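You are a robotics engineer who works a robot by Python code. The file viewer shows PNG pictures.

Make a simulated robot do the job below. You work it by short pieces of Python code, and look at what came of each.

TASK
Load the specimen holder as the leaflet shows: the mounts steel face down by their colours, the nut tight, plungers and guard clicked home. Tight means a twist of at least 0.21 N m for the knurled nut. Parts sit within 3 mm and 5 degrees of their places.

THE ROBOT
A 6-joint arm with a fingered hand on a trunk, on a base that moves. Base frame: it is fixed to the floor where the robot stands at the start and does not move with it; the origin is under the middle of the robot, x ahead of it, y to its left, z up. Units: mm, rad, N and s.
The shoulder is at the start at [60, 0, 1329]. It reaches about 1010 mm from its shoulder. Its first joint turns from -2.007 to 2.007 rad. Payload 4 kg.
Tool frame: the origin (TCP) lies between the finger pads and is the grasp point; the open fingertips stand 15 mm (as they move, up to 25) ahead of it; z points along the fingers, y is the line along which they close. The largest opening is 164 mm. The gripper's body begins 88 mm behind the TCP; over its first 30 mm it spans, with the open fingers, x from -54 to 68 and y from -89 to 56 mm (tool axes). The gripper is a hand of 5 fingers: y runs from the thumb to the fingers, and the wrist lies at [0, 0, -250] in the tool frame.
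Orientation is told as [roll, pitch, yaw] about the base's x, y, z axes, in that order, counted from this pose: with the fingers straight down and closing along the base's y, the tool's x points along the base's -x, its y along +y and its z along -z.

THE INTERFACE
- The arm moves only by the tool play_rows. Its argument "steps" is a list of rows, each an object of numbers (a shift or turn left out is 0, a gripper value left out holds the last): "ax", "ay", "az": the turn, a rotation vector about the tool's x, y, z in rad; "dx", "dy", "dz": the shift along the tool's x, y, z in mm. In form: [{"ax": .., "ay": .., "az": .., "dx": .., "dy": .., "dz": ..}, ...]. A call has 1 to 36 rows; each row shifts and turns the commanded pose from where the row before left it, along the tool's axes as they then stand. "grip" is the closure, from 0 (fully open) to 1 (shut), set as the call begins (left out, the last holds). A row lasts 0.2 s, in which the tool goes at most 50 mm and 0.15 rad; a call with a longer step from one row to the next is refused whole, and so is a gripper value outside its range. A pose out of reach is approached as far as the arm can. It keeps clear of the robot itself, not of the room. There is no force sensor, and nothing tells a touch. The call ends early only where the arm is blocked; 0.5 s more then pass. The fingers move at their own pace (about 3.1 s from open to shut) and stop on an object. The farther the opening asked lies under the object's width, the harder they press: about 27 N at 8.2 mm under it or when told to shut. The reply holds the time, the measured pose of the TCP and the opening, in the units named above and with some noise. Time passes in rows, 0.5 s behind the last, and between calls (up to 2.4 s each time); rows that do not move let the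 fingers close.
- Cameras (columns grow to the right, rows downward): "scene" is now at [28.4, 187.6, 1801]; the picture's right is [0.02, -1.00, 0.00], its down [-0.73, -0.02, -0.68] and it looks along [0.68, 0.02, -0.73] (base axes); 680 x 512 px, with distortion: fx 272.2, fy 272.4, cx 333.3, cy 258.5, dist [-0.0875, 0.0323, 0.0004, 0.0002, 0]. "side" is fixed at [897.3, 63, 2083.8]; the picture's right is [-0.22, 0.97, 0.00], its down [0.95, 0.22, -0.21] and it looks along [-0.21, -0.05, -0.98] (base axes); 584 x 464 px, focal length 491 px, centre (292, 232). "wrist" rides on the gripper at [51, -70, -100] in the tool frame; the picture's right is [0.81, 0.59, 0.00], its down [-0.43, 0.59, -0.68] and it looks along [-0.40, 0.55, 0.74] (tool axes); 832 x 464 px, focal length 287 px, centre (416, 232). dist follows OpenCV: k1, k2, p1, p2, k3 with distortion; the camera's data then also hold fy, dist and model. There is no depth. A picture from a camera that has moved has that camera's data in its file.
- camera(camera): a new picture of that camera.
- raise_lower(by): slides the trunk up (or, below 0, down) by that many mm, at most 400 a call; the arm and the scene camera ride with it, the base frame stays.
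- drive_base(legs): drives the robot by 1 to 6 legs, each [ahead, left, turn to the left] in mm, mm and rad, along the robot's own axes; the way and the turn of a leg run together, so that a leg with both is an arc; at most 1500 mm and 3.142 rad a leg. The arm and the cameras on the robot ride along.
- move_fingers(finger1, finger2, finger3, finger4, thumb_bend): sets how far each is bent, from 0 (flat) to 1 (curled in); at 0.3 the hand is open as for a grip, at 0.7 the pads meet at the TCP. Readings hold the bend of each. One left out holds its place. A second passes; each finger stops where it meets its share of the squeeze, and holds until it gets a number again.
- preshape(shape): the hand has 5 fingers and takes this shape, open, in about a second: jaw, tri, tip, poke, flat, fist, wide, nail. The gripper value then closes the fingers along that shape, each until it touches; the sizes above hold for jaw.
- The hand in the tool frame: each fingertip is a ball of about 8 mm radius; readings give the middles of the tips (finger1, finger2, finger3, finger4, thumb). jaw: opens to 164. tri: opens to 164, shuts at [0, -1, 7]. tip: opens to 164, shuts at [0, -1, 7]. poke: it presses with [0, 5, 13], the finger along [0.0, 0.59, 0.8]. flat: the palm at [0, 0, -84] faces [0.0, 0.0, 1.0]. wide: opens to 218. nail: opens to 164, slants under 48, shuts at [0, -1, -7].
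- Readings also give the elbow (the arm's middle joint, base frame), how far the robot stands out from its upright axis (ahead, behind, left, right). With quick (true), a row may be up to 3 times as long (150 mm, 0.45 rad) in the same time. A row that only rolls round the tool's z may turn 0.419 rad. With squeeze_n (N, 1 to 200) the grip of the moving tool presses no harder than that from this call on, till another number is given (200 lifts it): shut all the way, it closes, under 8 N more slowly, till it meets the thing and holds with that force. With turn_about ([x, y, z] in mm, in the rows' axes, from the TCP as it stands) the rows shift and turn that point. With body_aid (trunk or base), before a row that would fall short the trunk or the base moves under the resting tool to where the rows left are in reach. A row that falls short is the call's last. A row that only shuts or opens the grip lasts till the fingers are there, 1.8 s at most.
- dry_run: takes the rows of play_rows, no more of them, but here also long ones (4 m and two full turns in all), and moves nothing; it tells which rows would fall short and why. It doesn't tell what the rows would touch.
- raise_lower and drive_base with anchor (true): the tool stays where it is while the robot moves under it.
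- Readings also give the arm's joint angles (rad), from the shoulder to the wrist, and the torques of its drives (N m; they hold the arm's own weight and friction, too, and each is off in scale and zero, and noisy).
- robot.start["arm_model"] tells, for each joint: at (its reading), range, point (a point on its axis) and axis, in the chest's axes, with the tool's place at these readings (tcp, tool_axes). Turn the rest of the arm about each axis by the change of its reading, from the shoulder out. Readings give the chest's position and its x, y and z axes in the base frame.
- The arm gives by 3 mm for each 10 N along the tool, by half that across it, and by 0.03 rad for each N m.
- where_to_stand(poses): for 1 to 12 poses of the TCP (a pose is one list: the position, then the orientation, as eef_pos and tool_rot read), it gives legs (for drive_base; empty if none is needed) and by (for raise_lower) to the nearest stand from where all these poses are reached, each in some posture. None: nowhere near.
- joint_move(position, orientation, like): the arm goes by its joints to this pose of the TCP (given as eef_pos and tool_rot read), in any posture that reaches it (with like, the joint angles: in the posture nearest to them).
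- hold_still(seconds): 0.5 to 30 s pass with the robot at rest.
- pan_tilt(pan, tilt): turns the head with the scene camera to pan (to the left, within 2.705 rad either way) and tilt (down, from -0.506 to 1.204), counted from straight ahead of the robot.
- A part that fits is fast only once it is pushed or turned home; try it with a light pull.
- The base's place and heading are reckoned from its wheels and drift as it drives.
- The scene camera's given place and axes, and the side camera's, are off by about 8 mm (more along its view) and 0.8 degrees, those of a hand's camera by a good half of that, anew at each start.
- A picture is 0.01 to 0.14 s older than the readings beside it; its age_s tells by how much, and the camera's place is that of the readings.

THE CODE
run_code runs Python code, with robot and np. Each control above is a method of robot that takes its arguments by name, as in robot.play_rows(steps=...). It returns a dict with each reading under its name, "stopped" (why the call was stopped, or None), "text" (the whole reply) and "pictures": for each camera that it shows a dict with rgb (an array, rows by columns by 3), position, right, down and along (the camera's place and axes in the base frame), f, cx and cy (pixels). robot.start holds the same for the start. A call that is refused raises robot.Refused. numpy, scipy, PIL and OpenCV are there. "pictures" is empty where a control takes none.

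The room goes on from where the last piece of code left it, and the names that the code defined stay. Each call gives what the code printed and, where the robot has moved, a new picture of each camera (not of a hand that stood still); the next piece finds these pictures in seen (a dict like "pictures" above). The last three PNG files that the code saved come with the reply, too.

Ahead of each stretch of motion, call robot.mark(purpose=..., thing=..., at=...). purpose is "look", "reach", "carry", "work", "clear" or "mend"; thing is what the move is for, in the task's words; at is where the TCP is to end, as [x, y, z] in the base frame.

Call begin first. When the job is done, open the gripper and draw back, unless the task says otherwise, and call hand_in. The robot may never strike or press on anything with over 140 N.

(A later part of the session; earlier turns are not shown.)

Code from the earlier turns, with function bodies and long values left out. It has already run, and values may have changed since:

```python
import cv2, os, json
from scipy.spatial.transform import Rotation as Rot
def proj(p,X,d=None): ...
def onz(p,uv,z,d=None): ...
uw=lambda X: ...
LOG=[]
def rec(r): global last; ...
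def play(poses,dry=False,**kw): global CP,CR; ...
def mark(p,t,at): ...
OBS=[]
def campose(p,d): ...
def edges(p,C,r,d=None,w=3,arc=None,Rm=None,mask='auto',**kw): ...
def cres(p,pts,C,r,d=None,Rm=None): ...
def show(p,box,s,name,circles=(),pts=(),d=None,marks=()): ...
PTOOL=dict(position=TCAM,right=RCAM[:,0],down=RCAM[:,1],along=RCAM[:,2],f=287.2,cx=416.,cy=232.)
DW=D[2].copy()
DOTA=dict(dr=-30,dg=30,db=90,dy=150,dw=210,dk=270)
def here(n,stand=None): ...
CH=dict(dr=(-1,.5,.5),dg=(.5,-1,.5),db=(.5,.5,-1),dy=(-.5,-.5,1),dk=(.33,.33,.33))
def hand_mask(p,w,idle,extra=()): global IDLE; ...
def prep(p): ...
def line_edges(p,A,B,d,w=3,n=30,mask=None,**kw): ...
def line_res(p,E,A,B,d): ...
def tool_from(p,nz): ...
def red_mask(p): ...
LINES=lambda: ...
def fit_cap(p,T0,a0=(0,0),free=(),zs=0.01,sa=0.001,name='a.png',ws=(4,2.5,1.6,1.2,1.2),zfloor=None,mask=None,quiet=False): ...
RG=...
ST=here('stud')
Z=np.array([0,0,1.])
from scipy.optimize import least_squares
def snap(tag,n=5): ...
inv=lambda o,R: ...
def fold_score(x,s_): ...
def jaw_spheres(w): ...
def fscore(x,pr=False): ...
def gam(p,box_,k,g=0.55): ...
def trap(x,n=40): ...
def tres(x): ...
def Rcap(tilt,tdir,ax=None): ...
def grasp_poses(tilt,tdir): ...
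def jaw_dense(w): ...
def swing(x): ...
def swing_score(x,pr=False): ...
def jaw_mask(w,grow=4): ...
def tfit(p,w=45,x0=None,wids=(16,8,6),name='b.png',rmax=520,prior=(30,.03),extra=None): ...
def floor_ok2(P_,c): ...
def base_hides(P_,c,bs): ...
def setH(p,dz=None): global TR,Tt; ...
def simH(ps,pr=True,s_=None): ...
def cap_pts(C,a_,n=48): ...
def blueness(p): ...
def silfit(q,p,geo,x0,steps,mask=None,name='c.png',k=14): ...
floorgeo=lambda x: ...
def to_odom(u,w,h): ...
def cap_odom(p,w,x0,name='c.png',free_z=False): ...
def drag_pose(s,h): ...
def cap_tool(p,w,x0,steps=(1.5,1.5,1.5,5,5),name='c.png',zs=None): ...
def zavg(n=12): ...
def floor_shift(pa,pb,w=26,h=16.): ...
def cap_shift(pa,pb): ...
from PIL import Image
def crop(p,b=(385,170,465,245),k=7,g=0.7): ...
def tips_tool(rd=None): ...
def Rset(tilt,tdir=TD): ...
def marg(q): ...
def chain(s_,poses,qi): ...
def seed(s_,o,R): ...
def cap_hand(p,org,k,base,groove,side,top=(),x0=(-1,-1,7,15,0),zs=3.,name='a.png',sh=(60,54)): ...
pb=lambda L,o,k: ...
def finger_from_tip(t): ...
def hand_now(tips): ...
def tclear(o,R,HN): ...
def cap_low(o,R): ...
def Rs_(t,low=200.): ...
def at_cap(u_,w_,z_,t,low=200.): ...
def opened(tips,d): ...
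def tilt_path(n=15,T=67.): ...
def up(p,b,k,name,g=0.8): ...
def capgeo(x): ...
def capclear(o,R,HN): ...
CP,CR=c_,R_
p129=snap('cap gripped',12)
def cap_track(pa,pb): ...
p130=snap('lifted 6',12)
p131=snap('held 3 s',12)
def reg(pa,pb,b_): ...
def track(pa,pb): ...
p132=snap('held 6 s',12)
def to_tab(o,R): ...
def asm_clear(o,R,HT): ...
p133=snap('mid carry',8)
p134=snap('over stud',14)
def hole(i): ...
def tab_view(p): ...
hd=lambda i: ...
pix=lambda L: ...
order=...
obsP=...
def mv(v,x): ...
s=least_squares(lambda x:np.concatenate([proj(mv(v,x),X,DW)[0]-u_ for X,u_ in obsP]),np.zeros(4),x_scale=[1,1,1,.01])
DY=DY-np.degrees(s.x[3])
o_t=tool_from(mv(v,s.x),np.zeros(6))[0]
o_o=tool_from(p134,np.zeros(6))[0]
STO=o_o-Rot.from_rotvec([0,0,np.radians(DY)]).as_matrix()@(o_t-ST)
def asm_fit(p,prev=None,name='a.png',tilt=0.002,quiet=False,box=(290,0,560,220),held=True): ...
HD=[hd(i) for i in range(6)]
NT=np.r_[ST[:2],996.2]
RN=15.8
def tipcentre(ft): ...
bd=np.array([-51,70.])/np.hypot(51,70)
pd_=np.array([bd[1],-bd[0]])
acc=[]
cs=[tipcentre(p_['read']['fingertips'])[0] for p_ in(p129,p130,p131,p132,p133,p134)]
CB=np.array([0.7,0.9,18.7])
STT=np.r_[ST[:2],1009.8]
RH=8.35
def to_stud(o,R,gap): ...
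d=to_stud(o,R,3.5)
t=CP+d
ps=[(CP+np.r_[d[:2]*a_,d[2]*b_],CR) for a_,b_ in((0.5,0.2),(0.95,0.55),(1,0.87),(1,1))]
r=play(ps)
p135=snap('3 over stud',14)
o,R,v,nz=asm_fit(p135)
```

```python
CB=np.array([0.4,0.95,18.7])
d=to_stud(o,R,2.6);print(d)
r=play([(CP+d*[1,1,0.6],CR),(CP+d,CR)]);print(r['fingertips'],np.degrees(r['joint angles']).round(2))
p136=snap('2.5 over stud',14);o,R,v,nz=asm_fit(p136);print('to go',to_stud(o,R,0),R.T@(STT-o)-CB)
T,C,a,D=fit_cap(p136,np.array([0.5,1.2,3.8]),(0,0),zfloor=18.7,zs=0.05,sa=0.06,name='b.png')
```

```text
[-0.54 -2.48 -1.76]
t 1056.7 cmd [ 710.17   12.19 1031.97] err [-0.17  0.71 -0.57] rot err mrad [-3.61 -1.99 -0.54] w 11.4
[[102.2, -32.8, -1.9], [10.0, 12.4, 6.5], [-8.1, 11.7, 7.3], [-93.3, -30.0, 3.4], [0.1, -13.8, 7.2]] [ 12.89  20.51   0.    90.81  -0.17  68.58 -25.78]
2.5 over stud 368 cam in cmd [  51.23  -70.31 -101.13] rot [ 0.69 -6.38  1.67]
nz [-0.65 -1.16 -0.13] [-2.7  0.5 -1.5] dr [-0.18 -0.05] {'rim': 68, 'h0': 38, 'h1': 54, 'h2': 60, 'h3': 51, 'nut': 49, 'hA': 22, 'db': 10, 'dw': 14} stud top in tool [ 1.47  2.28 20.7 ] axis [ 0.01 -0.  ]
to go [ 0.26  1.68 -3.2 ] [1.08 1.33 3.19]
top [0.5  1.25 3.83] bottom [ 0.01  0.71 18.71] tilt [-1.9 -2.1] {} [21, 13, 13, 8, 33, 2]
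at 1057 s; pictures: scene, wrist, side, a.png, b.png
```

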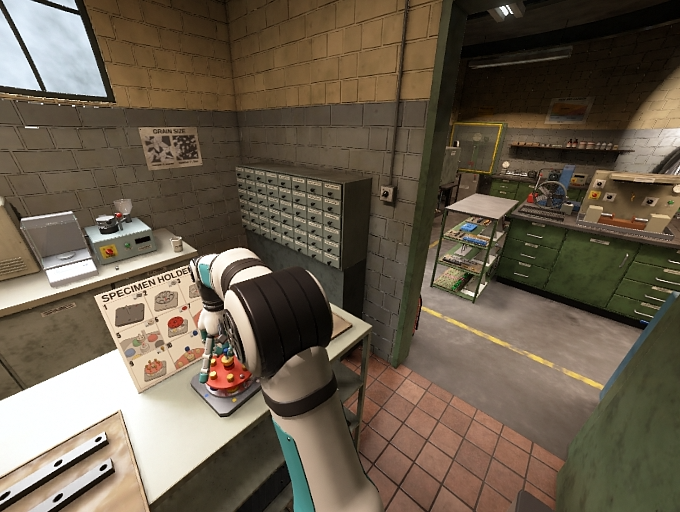

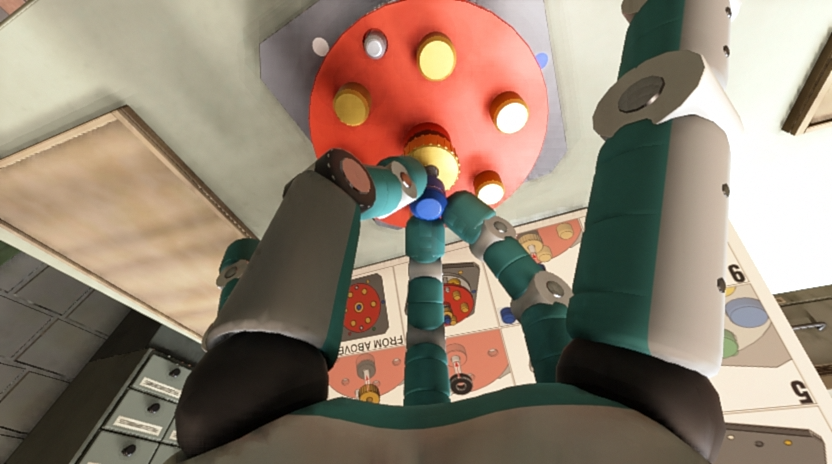

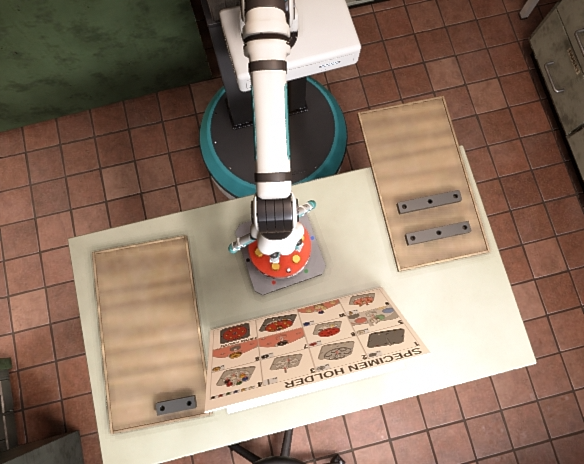

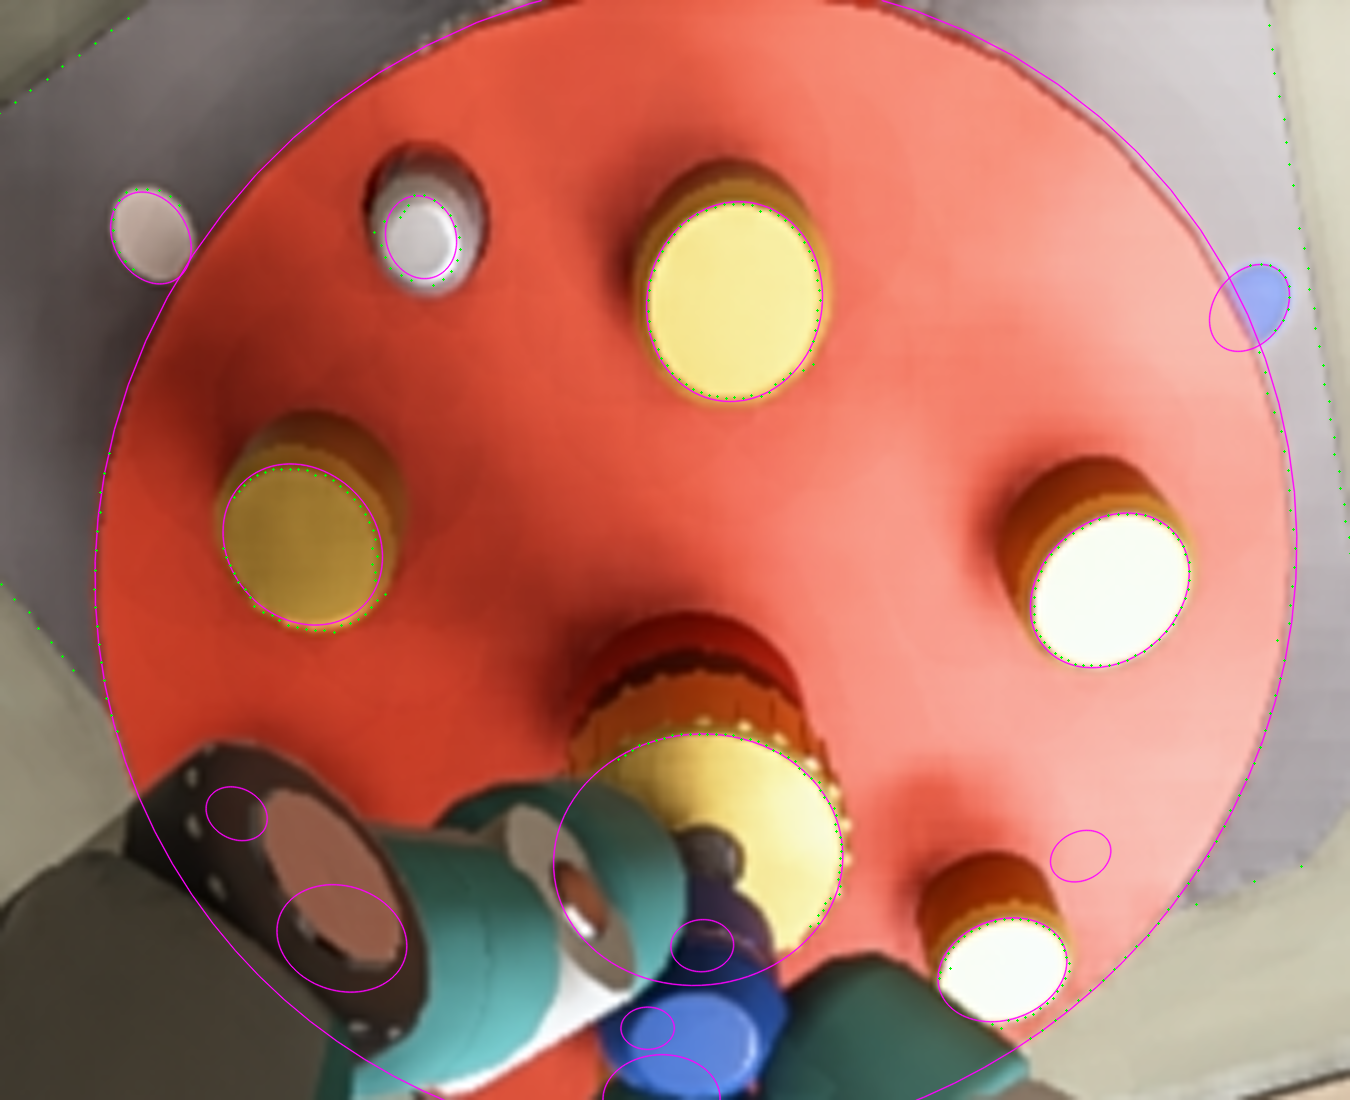

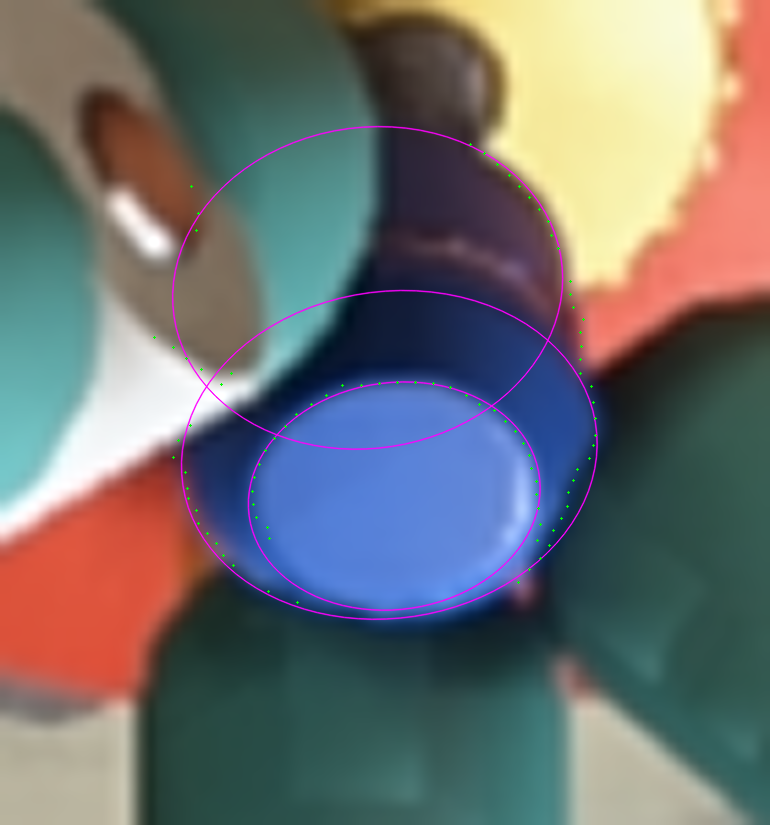

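```python
rows_=[]
for i in list(range(123,196))+list(range(356,len(OBS))):
    p_=OBS[i]
    if 'CP' not in p_ or 'CP' not in OBS[i-1]: continue
    e=np.array(p_['read']['eef_pos'])-p_['CP'];ec=tool_from(p_,np.zeros(6))[0]-p_['CP'];dm=p_['CP']-OBS[i-1]['CP']
    sh_=np.array(p_['read']['chest position'])+60*np.array(p_['read']['chest axes'][0]);rad=(p_['CP']-sh_)*[1,1,0];L_=np.linalg.norm(rad);rad/=L_;tan=np.cross(Z,rad)
    if any(k in p_['tag'] for k in('home','pull')): continue
    print(i,p_['tag'].ljust(14),'move r/t/z',np.round([dm@rad,dm@tan,dm[2]],1),'read',np.round([e@rad,e@tan,e[2]],1),'cam',np.round([ec@rad,ec@tan,ec[2]],1),'j1 torque',p_['read']['joint torques'][0],'j1',p_['read']['joint angles'][0])
```

```text
123 left2_arrive   move r/t/z [134.3 385.1  78.5] read [-0.3  0.9 -2.8] cam [ 1.  -0.7 -0.6] j1 torque 1.27 j1 -0.29
124 p3_above       move r/t/z [ 186.8  -19.7 -101.6] read [ 1.5 -2.  -2.4] cam [ 1.7 -0.9 -3. ] j1 torque 1.19 j1 -0.246
125 p3_down        move r/t/z [ -2.7   2.7 -18.4] read [ 1.6 -0.3 -3.1] cam [ 1.2 -0.7 -2.2] j1 torque 1.94 j1 -0.251
126 p3_grip        move r/t/z [ 0.3 -1.1 -1.2] read [ 1.8 -1.3 -2. ] cam [ 1.3  0.1 -0.9] j1 torque 0.35 j1 -0.25
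127 p3_hover       move r/t/z [   1.8 -436.7   59.4] read [ 1.5 -0.2 -3.1] cam [ 1.2  0.5 -3. ] j1 torque 1.51 j1 0.49
128 p3_in          move r/t/z [ -0.9  -2.1 -18.8] read [ 0.5  0.  -0.7] cam [ 1.2  0.2 -1.6] j1 torque 1.93 j1 0.508
129 p3_in2         move r/t/z [ 0.  0. -7.] read [ 1.9 -0.5 -1.3] cam [-0.   0.1 -1.4] j1 torque 1.83 j1 0.506
130 p3_in3         move r/t/z [ 0.  0. -5.] read [ 0.4 -0.6  1.3] cam [0.  1.2 0.2] j1 torque 1.45 j1 0.506
131 p3_in4         move r/t/z [ 0.  0. -3.] read [2.  1.2 0.2] cam [ 0.6  0.8 -1.5] j1 torque 1.87 j1 0.506
132 p3_in5         move r/t/z [ 0.  0. -3.] read [-0.   0.4  2.4] cam [1.7 0.6 2. ] j1 torque 2.05 j1 0.506
133 p3_in6         move r/t/z [ 0.  0. -3.] read [0.2 0.7 5.2] cam [1.9 0.8 4.8] j1 torque 0.53 j1 0.504
138 p3_free        move r/t/z [-0.2 -0.9  0.6] read [-0.1  2.8 -1.8] cam [ 1.1  2.9 -2.6] j1 torque 1.27 j1 0.506
139 p3_re          move r/t/z [0. 0. 1.] read [ 0.6  0.5 -1.2] cam [ 1.8  0.1 -3. ] j1 torque 1.43 j1 0.506
144 q1_left        move r/t/z [ 0.   0.  27.5] read [ 2.  -0.6 -1.9] cam [ 3.2 -1.1 -0.7] j1 torque 1.2 j1 0.511
145 p6_above       move r/t/z [363.3 312.7 -37.7] read [-1.3 -0.9 -3. ] cam [-0.8 -1.  -3.2] j1 torque 1.55 j1 -0.211
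146 p6_down        move r/t/z [  1.    2.9 -17.9] read [-0.7  0.4 -1.7] cam [ 0.9  0.4 -0.7] j1 torque 1.34 j1 -0.216
147 p6_grip        move r/t/z [-1.5 -1.8 -2.2] read [ 0.   0.  -2.6] cam [ 0.7 -0.5 -2.4] j1 torque 1.64 j1 -0.213
148 p6_hover       move r/t/z [  68.4 -550.4   60. ] read [1.2 0.5 1.6] cam [ 0.3 -0.9  0.1] j1 torque 1.36 j1 0.644
149 p6_in          move r/t/z [ -0.3  -2.3 -23.3] read [ 0.8  1.7 -0.2] cam [ 0.6  0.3 -1. ] j1 torque 2.4 j1 0.672
151 p6_free        move r/t/z [ 0.9  0.5 11.8] read [ 0.7  1.2 -2.3] cam [ 1.  -0.9 -1.9] j1 torque 1.58 j1 0.674
152 p6_re          move r/t/z [0.3 1.4 1.2] read [ 0.6 -0.7 -1.5] cam [ 1.3 -0.7 -1.8] j1 torque 1.25 j1 0.67
156 q4_left        move r/t/z [ 0.   0.  27.8] read [ 0.4  2.1 -2.4] cam [ 0.4  0.3 -2.6] j1 torque 1.6 j1 0.668
157 p2_above       move r/t/z [253.2 388.4 -36.6] read [ 0.5  1.  -0.5] cam [ 1.1  2.4 -1.6] j1 torque 1.57 j1 -0.154
158 p2_down        move r/t/z [ -1.7  -2.5 -18.5] read [ 1.7 -0.3 -3.4] cam [ 0.7 -0.6 -3.9] j1 torque 1.56 j1 -0.147
159 p2_near        move r/t/z [-0.2  2.4  1.5] read [ 0.1 -0.6 -2.4] cam [-0.5 -0.7 -2.4] j1 torque 1.48 j1 -0.15
160 p2_grip        move r/t/z [0. 0. 0.] read [ 0.1 -0.8 -2.5] cam [-0.5 -0.9 -2.4] j1 torque 0.86 j1 -0.15
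161 p2_open        move r/t/z [ 0.6  0.1 -0.7] read [-0.4 -0.7 -1.2] cam [-0.7 -1.6 -0.1] j1 torque 1.4 j1 -0.15
162 p2_grip        move r/t/z [ 1.5  0.7 -1.1] read [ 0.3 -0.3 -2. ] cam [ 0.5 -0.7 -2.2] j1 torque 1.42 j1 -0.152
163 p2_hover       move r/t/z [  21.1 -376.3   59.6] read [ 1.7  1.3 -2.9] cam [ 1.2  0.4 -2.4] j1 torque 0.67 j1 0.482
164 p2_in          move r/t/z [ -0.1  -1.9 -18.9] read [ 1.4 -0.1 -0.7] cam [ 0.7  1.2 -0.6] j1 torque 1.68 j1 0.485
167 q0_left        move r/t/z [ 0.   0.  27.4] read [ 0.   1.1 -2.2] cam [-0.2  0.6 -2.4] j1 torque 1.36 j1 0.483
168 p5_above       move r/t/z [277.5 306.4 -37.3] read [-1.7 -0.4 -1.9] cam [-1.3  0.1 -1.3] j1 torque 1.82 j1 -0.126
169 p5_down        move r/t/z [ -0.2  -0.4 -18.5] read [ 0.  -0.1 -1.2] cam [ 2.4 -0.6 -1.2] j1 torque 0.88 j1 -0.126
170 p5_grip        move r/t/z [-0.2  0.4 -0.4] read [ 1.1 -0.3 -1. ] cam [ 1.2 -0.  -1.6] j1 torque 1.96 j1 -0.127
171 p5_hover       move r/t/z [ -77.  -465.2   59.8] read [ 0.8  0.1 -2.8] cam [ 1.2 -0.3 -2.9] j1 torque 0.93 j1 0.586
172 p5_in          move r/t/z [ -1.4  -1.  -18. ] read [ 0.1 -2.  -2.1] cam [ 1.2 -0.7 -0.8] j1 torque 2.24 j1 0.6
175 q2_left        move r/t/z [ 0.   0.  27.8] read [-0.1  0.3 -2.1] cam [ 0.1 -0.8 -2.6] j1 torque 1.81 j1 0.6
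176 p4_above       move r/t/z [329.6 269.1 -37.5] read [-1.1  0.2 -1.5] cam [ 0.6 -0.9 -1.2] j1 torque 1.08 j1 -0.037
177 p4_down        move r/t/z [ -0.9  -0.4 -18.5] read [ 1.4 -0.7 -1. ] cam [ 3.1 -0.8 -2.5] j1 torque 1.44 j1 -0.035
178 p4_grip        move r/t/z [-1.8  0.3 -0.2] read [ 2.3  0.2 -1.7] cam [ 2.1  1.5 -1. ] j1 torque 1.64 j1 -0.037
179 p4_hover       move r/t/z [ -19.7 -392.6   59.5] read [-0.8 -0.2 -2.5] cam [ 1.2  1.3 -3.4] j1 torque 1.19 j1 0.56
180 p4_in          move r/t/z [ -1.3   0.2 -18.3] read [ 1.   1.5 -1.4] cam [ 1.5  2.1 -1.9] j1 torque 1.59 j1 0.562
184 q5_left        move r/t/z [ 0.  0. 27.] read [ 0.7 -0.6 -1.3] cam [ 1.9  2.  -1.9] j1 torque 1.53 j1 0.564
185 p1_above       move r/t/z [164.3 319.2 -37.8] read [ 1.5 -0.2 -1.6] cam [ 2.5 -0.2 -2.5] j1 torque 1.88 j1 -0.049
186 p1_down        move r/t/z [ -1.9  -0.4 -18.9] read [ 0.9 -0.4 -1.5] cam [ 0.9 -0.8 -1.8] j1 torque 1.43 j1 -0.049
187 p1_grip        move r/t/z [-0.5  0.2 -0.6] read [ 2.1 -0.6 -1.8] cam [ 2.4 -1.  -1.6] j1 torque 1.48 j1 -0.049
188 p1_hover       move r/t/z [  24.8 -406.5   60.3] read [ 1.9  2.4 -1.8] cam [ 2.1  1.4 -2.3] j1 torque 1.08 j1 0.663
189 p1_in          move r/t/z [ -0.8  -2.4 -20.2] read [0.7 0.9 5. ] cam [1.  2.5 6.7] j1 torque 2.33 j1 0.667
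190 p1b_hover      move r/t/z [ 1.8  0.1 12. ] read [-0.7  1.5 -2.5] cam [-0.9  0.  -2.5] j1 torque 1.95 j1 0.667
191 p1_in2         move r/t/z [-0.6  0.2 -7. ] read [0.9 1.9 0.7] cam [0.8 0.9 0.3] j1 torque 2.74 j1 0.667
192 p1_in3         move r/t/z [ 0.5 -0.  -6. ] read [ 0.2  2.1 -0.2] cam [-0.2  0.4 -0.2] j1 torque 2.8 j1 0.667
195 q3_left        move r/t/z [ 0.   0.  77.7] read [-0.3  2.9 -1.5] cam [-1.4  3.1 -1.7] j1 torque 1.39 j1 0.661
356 above standing cap move r/t/z [ 1.2  0.3 40.7] read [ 2.8  1.5 -0.2] cam [ 3.2  1.7 -0.9] j1 torque 1.25 j1 0.815
357 new stand      move r/t/z [-5.8 -1.1 -0.1] read [ 1.9  0.6 -1.1] cam [ 3.  -0.7 -0.3] j1 torque 1.77 j1 -0.75
358 cap from above move r/t/z [ 1.  -0.5  0.1] read [ 0.9  1.2 -1.2] cam [ 2.1 -0.1 -0.4] j1 torque 1.29 j1 -0.75
359 around cap     move r/t/z [  5.    4.9 -37.6] read [ 0.4 -0.3  0.5] cam [ 0.3 -2.1 -1. ] j1 torque 1.69 j1 -0.756
360 low round cap  move r/t/z [ 1.   2.7 -4. ] read [0.1 0.7 0.1] cam [ 1.8 -0.8  0.6] j1 torque 1.29 j1 -0.764
361 cap gripped    move r/t/z [0.1 2.  1.3] read [0.1 0.7 0.4] cam [ 0.1 -0.7  0.3] j1 torque 0.85 j1 -0.77
362 lifted 6       move r/t/z [0. 0. 6.] read [-1.9  1.6  0.2] cam [-1.7 -0.  -0.1] j1 torque 1.52 j1 -0.771
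363 held 3 s       move r/t/z [0. 0. 0.] read [-1.8  1.5  0.1] cam [-1.7 -0.  -0.1] j1 torque 1.31 j1 -0.771
364 held 6 s       move r/t/z [0. 0. 0.] read [-1.8  1.5  0.1] cam [-1.7 -0.  -0.1] j1 torque 1.14 j1 -0.771
365 mid carry      move r/t/z [  71.1 -135.3   20.3] read [-0.6  0.8 -0.4] cam [ 0.7 -0.2 -0.5] j1 torque 1.18 j1 -0.438
366 over stud      move r/t/z [ 192.2 -285.6   91. ] read [-0.9 -0.3 -0.8] cam [-1.3 -1.  -1.3] j1 torque 0.48 j1 0.222
367 3 over stud    move r/t/z [ -5.4   0.  -15.3] read [ 0.1  1.9 -0.3] cam [0.4 1.8 0.1] j1 torque 1.09 j1 0.218
368 2.5 over stud  move r/t/z [-1.2 -2.2 -1.8] read [ 0.   0.7 -0.6] cam [-0.8  0.5  0.2] j1 torque 1.3 j1 0.225
at 1057 s; pictures: none, as the robot has not moved
```

```python
for i in range(1,len(LOG)):
    a_,b_=LOG[i-1],LOG[i]
    if 'chest position' not in a_ or 'chest position' not in b_: continue
    dz=b_['chest position'][2]-a_['chest position'][2]
    if abs(dz)>3: print(i,round(b_['time_s']-a_['time_s'],1),'dz',round(dz,1),'eef',np.round(np.array(b_['eef_pos'])-a_['eef_pos'],1),'dq mrad',np.round((np.array(b_['joint angles'])-a_['joint angles'])*1e3).astype(int),'z',b_['chest position'][2])
print([l['chest position'][2] for l in LOG[-25:]])
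```

```text
1 1.4 dz -72.4 eef [  1.2  -1.2 -68.7] dq mrad [-2  0  0 -1 -2  2  0] z 1257.8
240 2.8 dz 186.7 eef [ -0.2  -1.1 189. ] dq mrad [ 0 -5  0  3  0  0  0] z 1445.7
246 5.3 dz -396.5 eef [  -1.7    0.5 -397.9] dq mrad [ 0  1  0  0  0 -2  0] z 1048.2
247 4.0 dz -290.2 eef [   0.     0.4 -291.4] dq mrad [ 0 -1  0  0  0  2  2] z 758.0
248 3.8 dz -272.0 eef [   0.     1.1 -269.7] dq mrad [ 0  1  0  0  0 -2 -2] z 486.0
249 5.5 dz 399.0 eef [  1.5  -1.1 398.3] dq mrad [ 0  0  0  2  0 -2  0] z 885.0
250 5.3 dz 398.9 eef [ -1.3   0.6 401. ] dq mrad [ 2 -3  0 -2  0  6  0] z 1283.9
256 5.4 dz -398.3 eef [   0.     0.3 -399.4] dq mrad [ 0 -2  0  0  0  2  0] z 885.8
257 6.0 dz -398.4 eef [  -0.6    0.8 -400.1] dq mrad [ 0  4  0  3  0 -7  0] z 487.4
268 5.5 dz 398.9 eef [ -0.5  -1.1 399.8] dq mrad [-2 -1  0 -2  0  3  0] z 885.9
269 5.1 dz 359.4 eef [ -0.2   1.2 360. ] dq mrad [ 2  0  0 -1  0  2  0] z 1245.3
295 4.5 dz -328.6 eef [  -0.3   -0.5 -328.7] dq mrad [-2  3  0  0  1 -1 -4] z 917.4
305 5.8 dz -401.6 eef [  -0.6   -1.6 -400.3] dq mrad [ 0 -2  0  0 -2  0  4] z 516.8
306 1.1 dz -44.9 eef [ -0.5  -0.1 -45.1] dq mrad [ 0  0  0 -2  0  2  2] z 471.9
387 4.5 dz 241.9 eef [  0.   -0.1 243.3] dq mrad [ 0 -4  0  4  0  0  0] z 714.0
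396 3.4 dz -240.9 eef [  -0.1    0.4 -240.1] dq mrad [ 0 -2  0  0  2  0  0] z 472.4
415 5.4 dz 397.5 eef [ -0.6   0.3 399.2] dq mrad [ 0 -7  0  4 -1  2  2] z 870.6
416 3.1 dz 206.6 eef [ -1.7   1.  206.1] dq mrad [ 0  4  0 -2  0 -4  0] z 1077.2
[1077.2, 1077.2, 1077.2, 1077.2, 1077.2, 1077.2, 1077.2, 1077.2, 1077.2, 1077.2, 1077.2, 1077.2, 1077.3, 1077.3, 1077.3, 1077.3, 1077.3, 1077.3, 1077.3, 1077.3, 1077.3, 1077.3, 1077.3, 1077.3, 1077.3]
at 1057 s; pictures: none, as the robot has not moved
```

```python
t=np.array([710.35,13.65,CP[2]-1.9])
r=play([(CP+(t-CP)*[1,1,0.6],CR),(t,CR)]);print(r['fingertips'],r['joint angles'])
p137=snap('1 over stud',14);o,R,v,nz=asm_fit(p137,quiet=True);print('to go',to_stud(o,R,0),R.T@(STT-o)-CB);track(p136,p137)
T,C,a,D=fit_cap(p137,np.array([0.5,1.2,3.8]),(0,0),zfloor=18.7,zs=0.05,sa=0.06,name='b.png')
Image.fromarray(np.hstack([crop(p_,(385,135,475,240),7) for p_ in(p136,p137)])).save('cmp.png')
```

```text
t 1057.3 cmd [ 710.35   13.65 1030.07] err [0.95 1.05 0.23] rot err mrad [-3.61 -1.99 -0.54] w 11.4
[[102.2, -32.8, -1.9], [10.0, 12.4, 6.5], [-8.1, 11.7, 7.3], [-93.3, -30.0, 3.4], [0.1, -13.8, 7.2]] [0.223, 0.363, 0.0, 1.581, -0.003, 1.196, -0.449]
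1 over stud 369 cam in cmd [  50.49  -69.61 -101.83] rot [ 0.09 -4.7   2.3 ]
to go [-0.9   0.34 -1.9 ] [ 0.87 -0.43  1.89]
{'cap': [0.13, -0.09], 'thumb': [-0.01, -0.01], 'f2': [0.0, -0.08], 'f3': [-0.02, -0.01], 'palm': [0.01, 0.13]}
top [0.47 1.25 3.83] bottom [-0.04  0.82 18.71] tilt [-1.9 -1.7] {} [21, 16, 13, 8, 32, 2]
at 1057 s; pictures: scene, wrist, side, b.png, cmp.png
```

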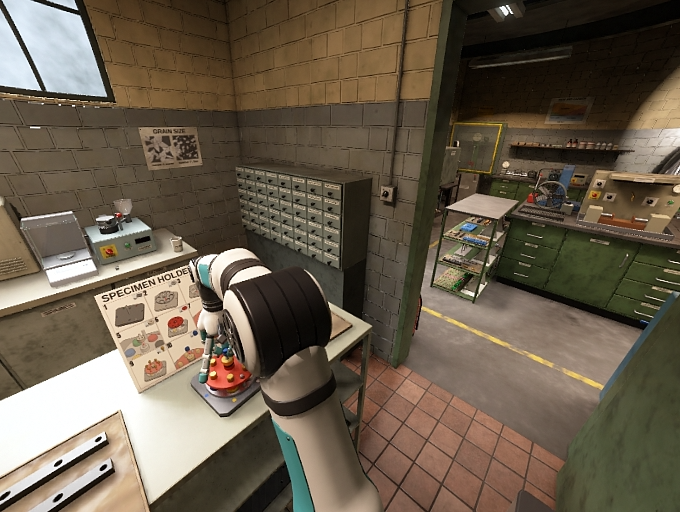

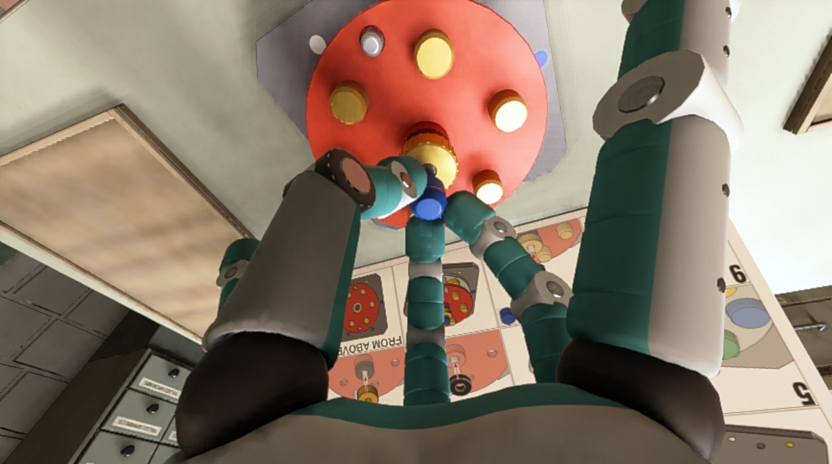

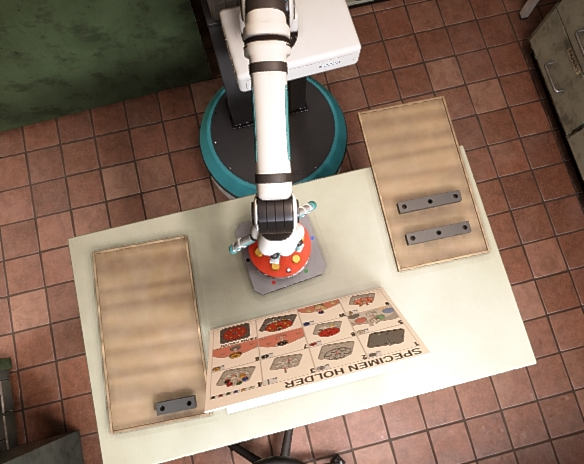

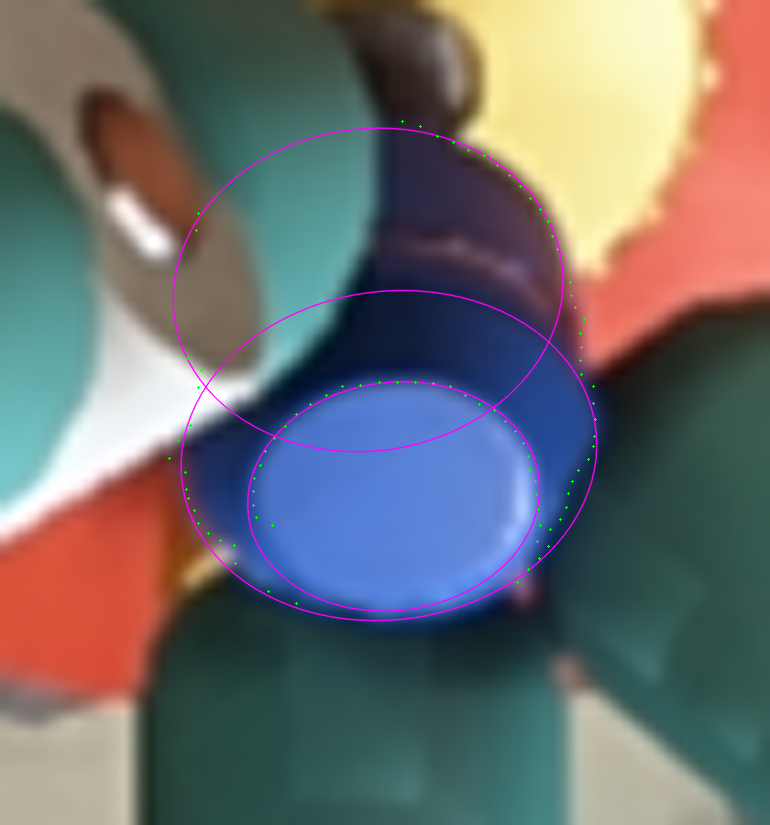

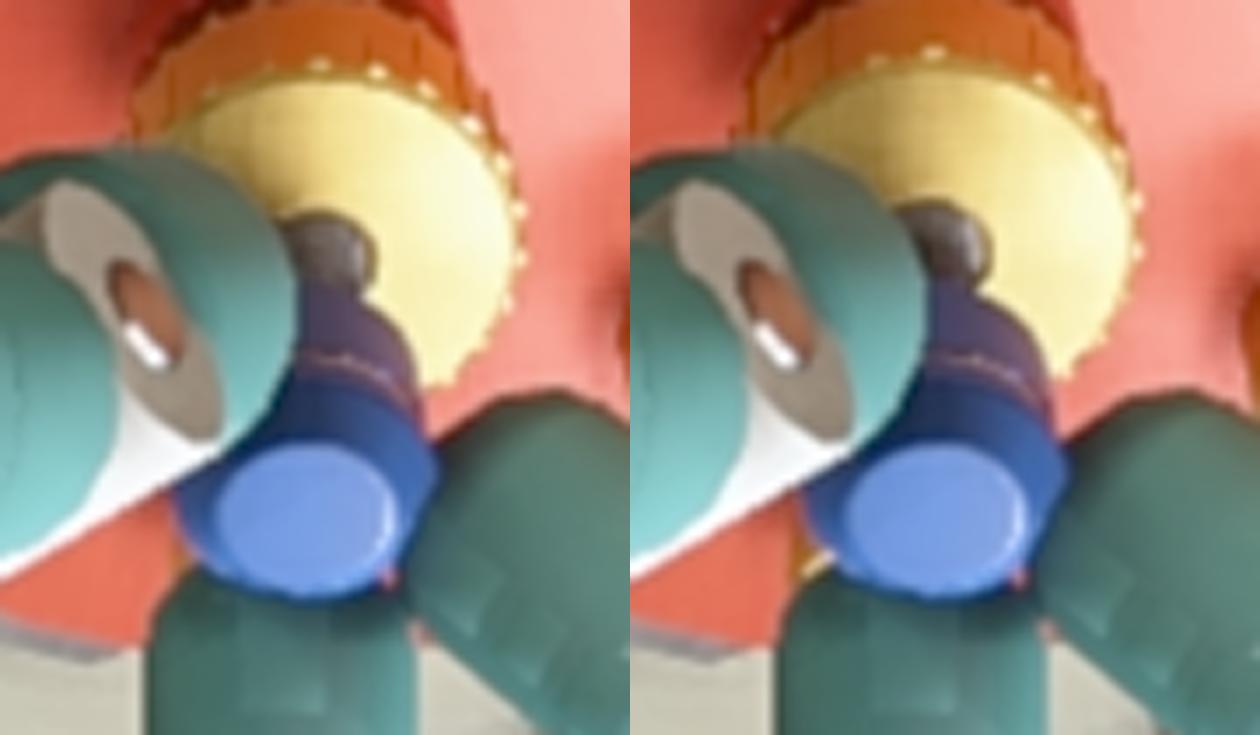

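```python
t=CP+[-0.35,0.25,-3.5]
mark('work','guard cap',t-[0,0,11])
r=play([(CP+(t-CP)*np.array([1,1,f]),CR) for f in(0.35,0.7,1)]);print(r['fingertips'],r['joint angles'],r['joint torques'])
p138=snap('cap entering',14);o,R,v,nz=asm_fit(p138,quiet=True);print('to go',to_stud(o,R,0),R.T@(STT-o)-CB);track(p137,p138)
T,C,a,D=fit_cap(p138,np.array([0.5,1.2,3.8]),(0,0),zfloor=18.7,zs=0.05,sa=0.06,name='b.png')
Image.fromarray(np.hstack([crop(p_,(385,135,475,240),7) for p_ in(p137,p138)])).save('cmp.png')
```

```text
t 1058.2 cmd [ 710.     13.9  1026.57] err [-1.3  -1.3  -0.97] rot err mrad [-3.61 -1.99 -0.54] w 11.4
[[102.2, -32.8, -1.9], [10.0, 12.4, 6.5], [-8.1, 11.7, 7.3], [-93.3, -30.0, 3.4], [0.1, -13.8, 7.2]] [0.223, 0.365, 0.0, 1.593, -0.003, 1.183, -0.449] [0.99, -19.72, 0.49, -10.28, -0.14, 0.04, 0.06]
cap entering 370 cam in cmd [ 50.03 -70.37 -99.53] rot [ 1.04 -6.47  1.43]
to go [0.38 0.59 3.36] [ 0.15  0.68 -3.36]
{'cap': [-0.28, 0.15], 'thumb': [-0.02, 0.02], 'f2': [0.21, 0.18], 'f3': [0.07, 0.17], 'palm': [-0.35, 0.15]}
top [0.53 1.16 3.83] bottom [ 0.35  0.41 18.71] tilt [-0.7 -2.9] {} [22, 16, 12, 8, 34, 5]
at 1058 s; pictures: scene, wrist, side, b.png, cmp.png
```

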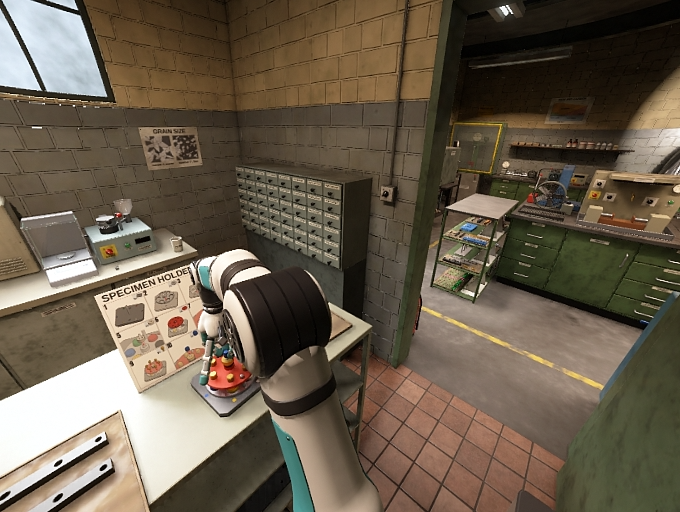

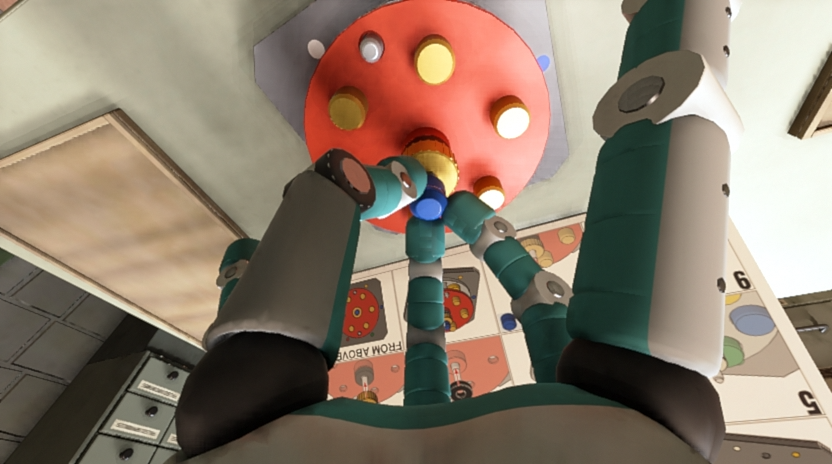

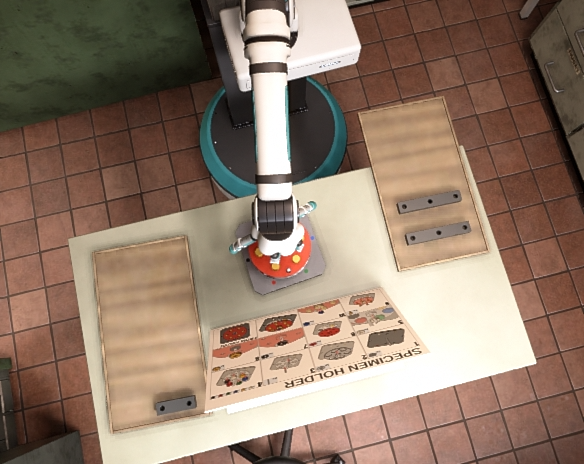

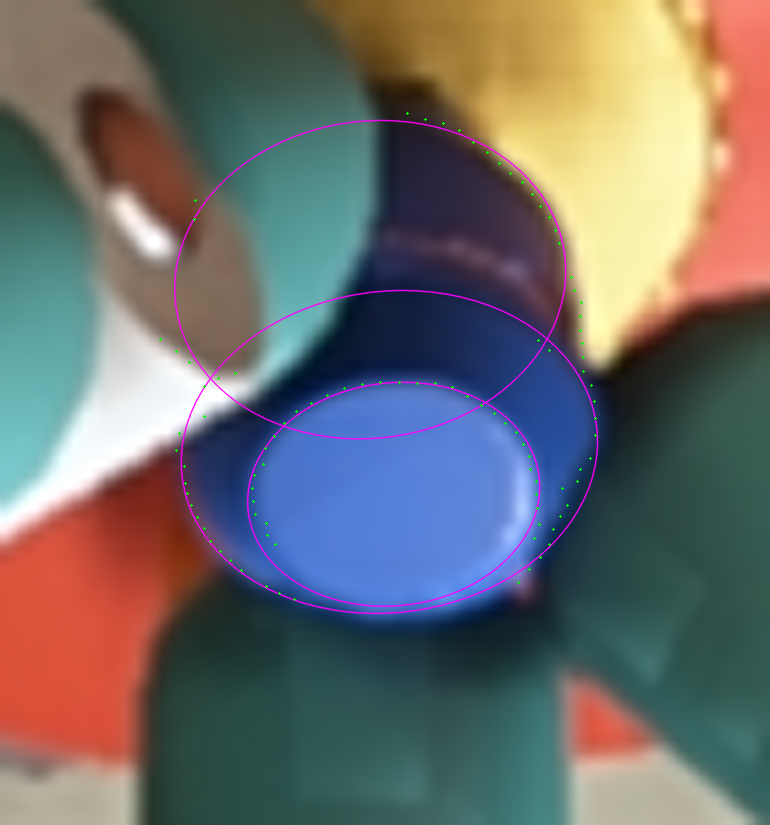

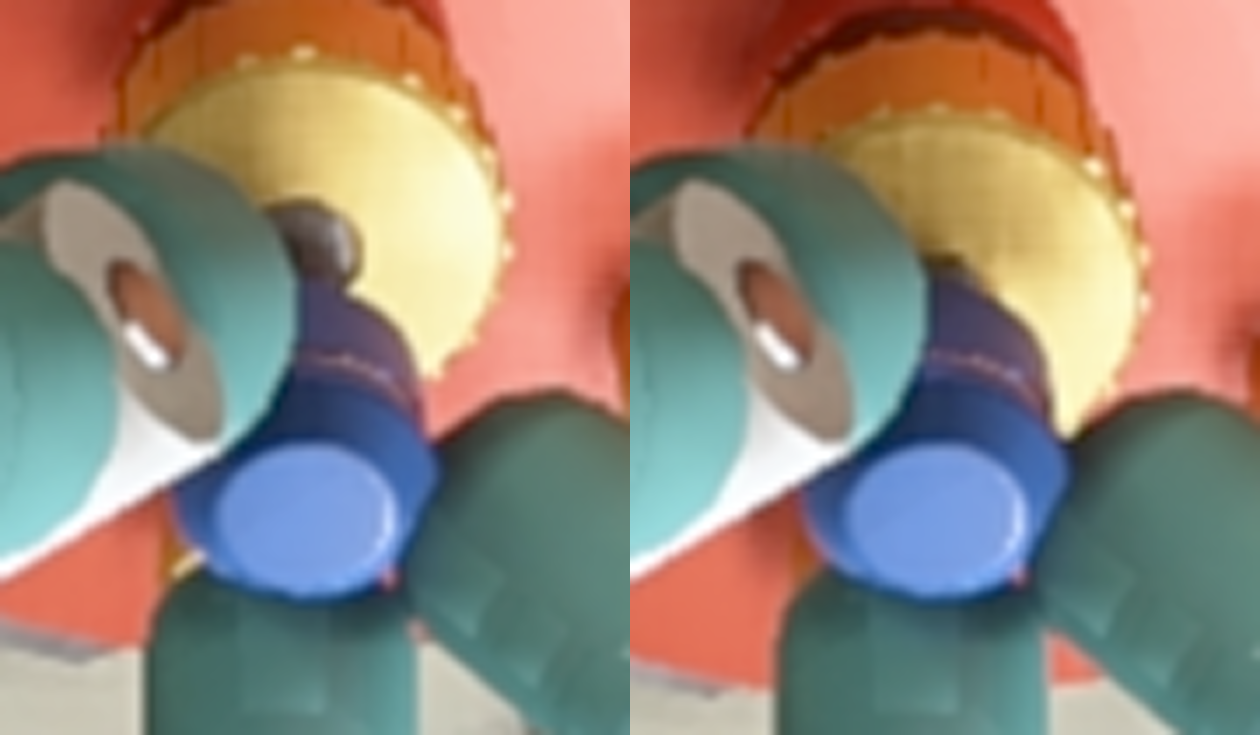

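```python
def stepz(dz,tag,dxy=(0,0),n=None,**kw):
    global o,R,T,C
    t=CP+[dxy[0],dxy[1],dz];n=n or max(2,int(np.ceil(abs(dz)/2)))
    pa=OBS[-1];r=play([(CP+(t-CP)*np.array([1,1,f]),CR) for f in np.linspace(0,1,n+1)[1:]],**kw);print(r['fingertips'][1:3],r['fingertips'][4],r['joint torques'])
    p=snap(tag,14);o,R,v,nz=asm_fit(p,quiet=True);print('TCP z',o[2].round(2),'minus cmd',(o[2]-CP[2]).round(2),'stud in tool',(R.T@(STT-o)).round(2));track(pa,p)
    # cap top from its pixel, taken on the stud's axis
    T,C,a,D=fit_cap(p,T,(0,0),zfloor=C[2],zs=0.05,sa=0.03,name='b.png',quiet=True)
    c_=campose(PTOOL,DW)[0];dv=T-c_;s_=R.T@(np.r_[ST[:2],o[2]-T[2]]-o);k=((s_-c_)[:2]@dv[:2])/(dv[:2]@dv[:2]);Tt_=c_+k*dv
    print('cap top in tool',T.round(2),'; if on the axis',Tt_.round(2),'height',(o+R@Tt_)[2].round(2))
    Image.fromarray(np.hstack([crop(p_,(385,135,475,240),7) for p_ in(pa,p)])).save('cmp.png');return p
p139=stepz(-6,'cap half on',(0.1,0.25))
```

```text
t 1059.1 cmd [ 710.1    14.15 1020.57] err [-0.4   0.25 -0.67] rot err mrad [-3.61 -1.99 -0.54] w 11.1
[[10.0, 12.4, 6.5], [-7.4, 11.6, 6.8]] [0.1, -13.8, 7.2] [0.96, -18.47, 0.89, -10.09, 0.04, 0.13, 0.06]
cap half on 371 cam in cmd [  51.15  -69.88 -100.83] rot [ 0.98 -7.51  0.03]
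TCP z 1020.01 minus cmd -0.56 stud in tool [-0.34  1.08 10.21]
{'cap': [-0.19, 0.07], 'thumb': [-0.11, -0.16], 'f2': [-0.03, 0.11], 'f3': [-0.11, -0.22], 'palm': [-0.09, 0.13]}
cap top in tool [0.35 1.22 3.83] ; if on the axis [0.21 1.46 4.17] height 1015.84
at 1059 s; pictures: scene, wrist, side, cmp.png
```

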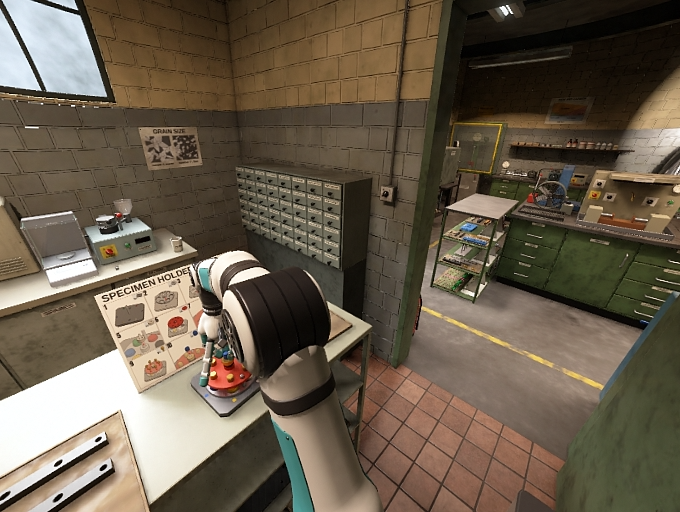

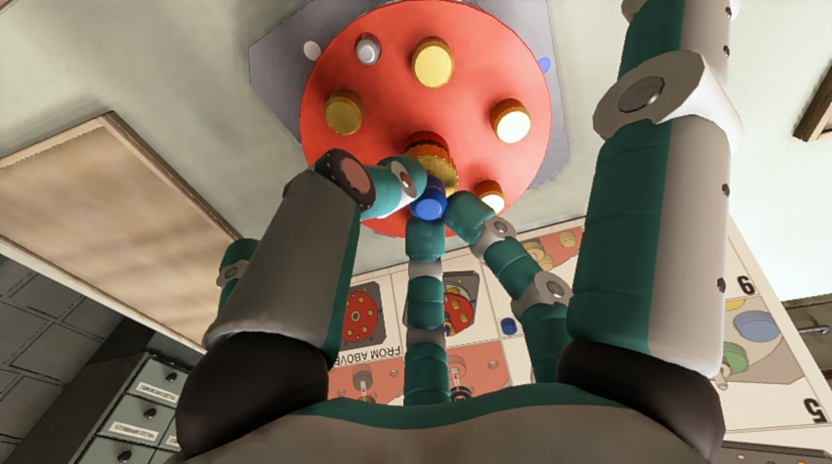

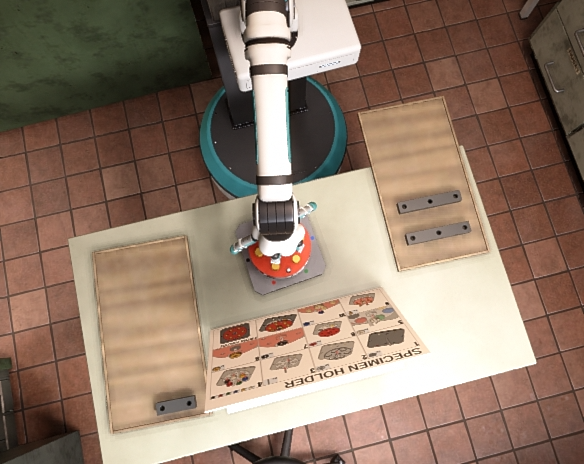

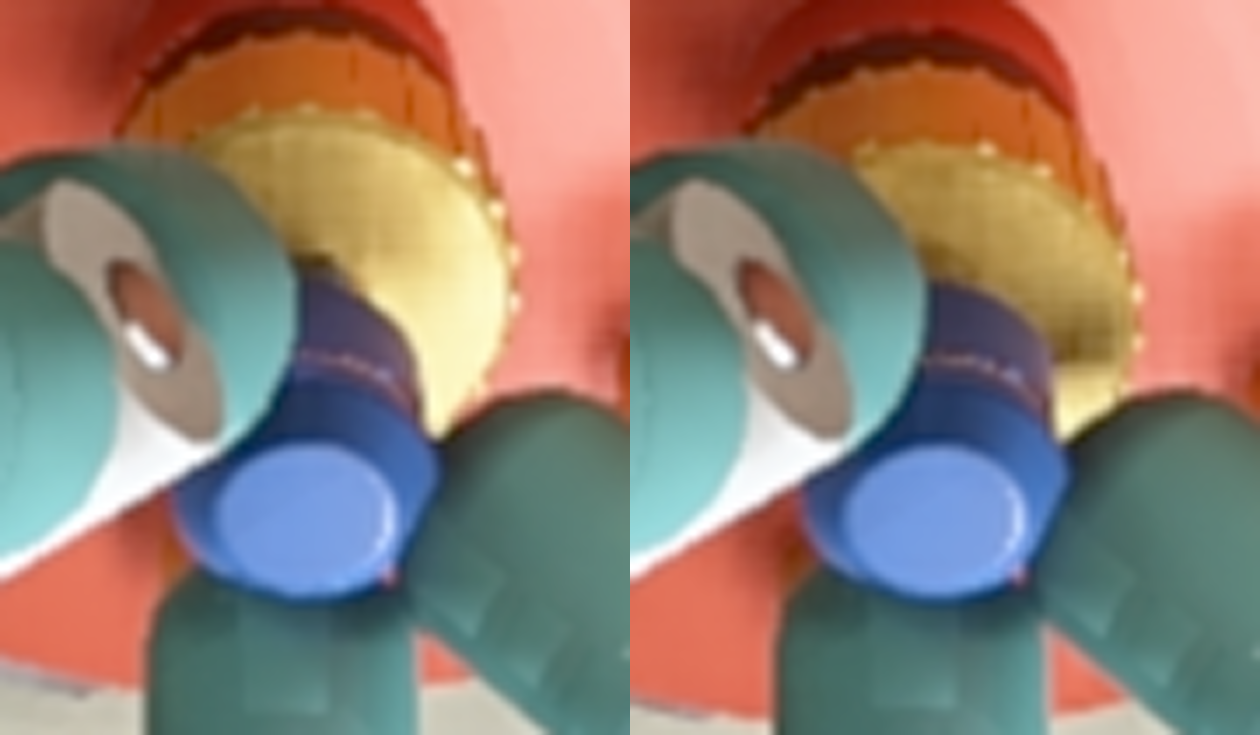

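```python
p140=stepz(-3.5,'cap at catch',(0.2,-0.1))
```

```text
t 1059.7 cmd [ 710.3    14.05 1017.07] err [-0.9   0.25  2.13] rot err mrad [-2.25 -3.46 -0.54] w 11.8
[[9.9, 11.5, 6.2], [-7.4, 11.6, 6.8]] [0.1, -13.8, 7.2] [0.41, -14.51, 0.81, -8.13, -0.07, 0.05, 0.12]
cap at catch 372 cam in cmd [  51.3   -69.46 -104.03] rot [-0.89 -6.98  0.37]
TCP z 1019.08 minus cmd 2.01 stud in tool [0.25 0.59 9.28]
{'cap': [-0.26, 0.57], 'thumb': [-0.37, -0.4], 'f2': [-0.1, 0.0], 'f3': [-0.17, -0.24], 'palm': [0.08, 0.13]}
cap top in tool [-0.09  1.66  3.83] ; if on the axis [0.47 0.77 2.52] height 1016.56
at 1060 s; pictures: scene, wrist, side, cmp.png
```

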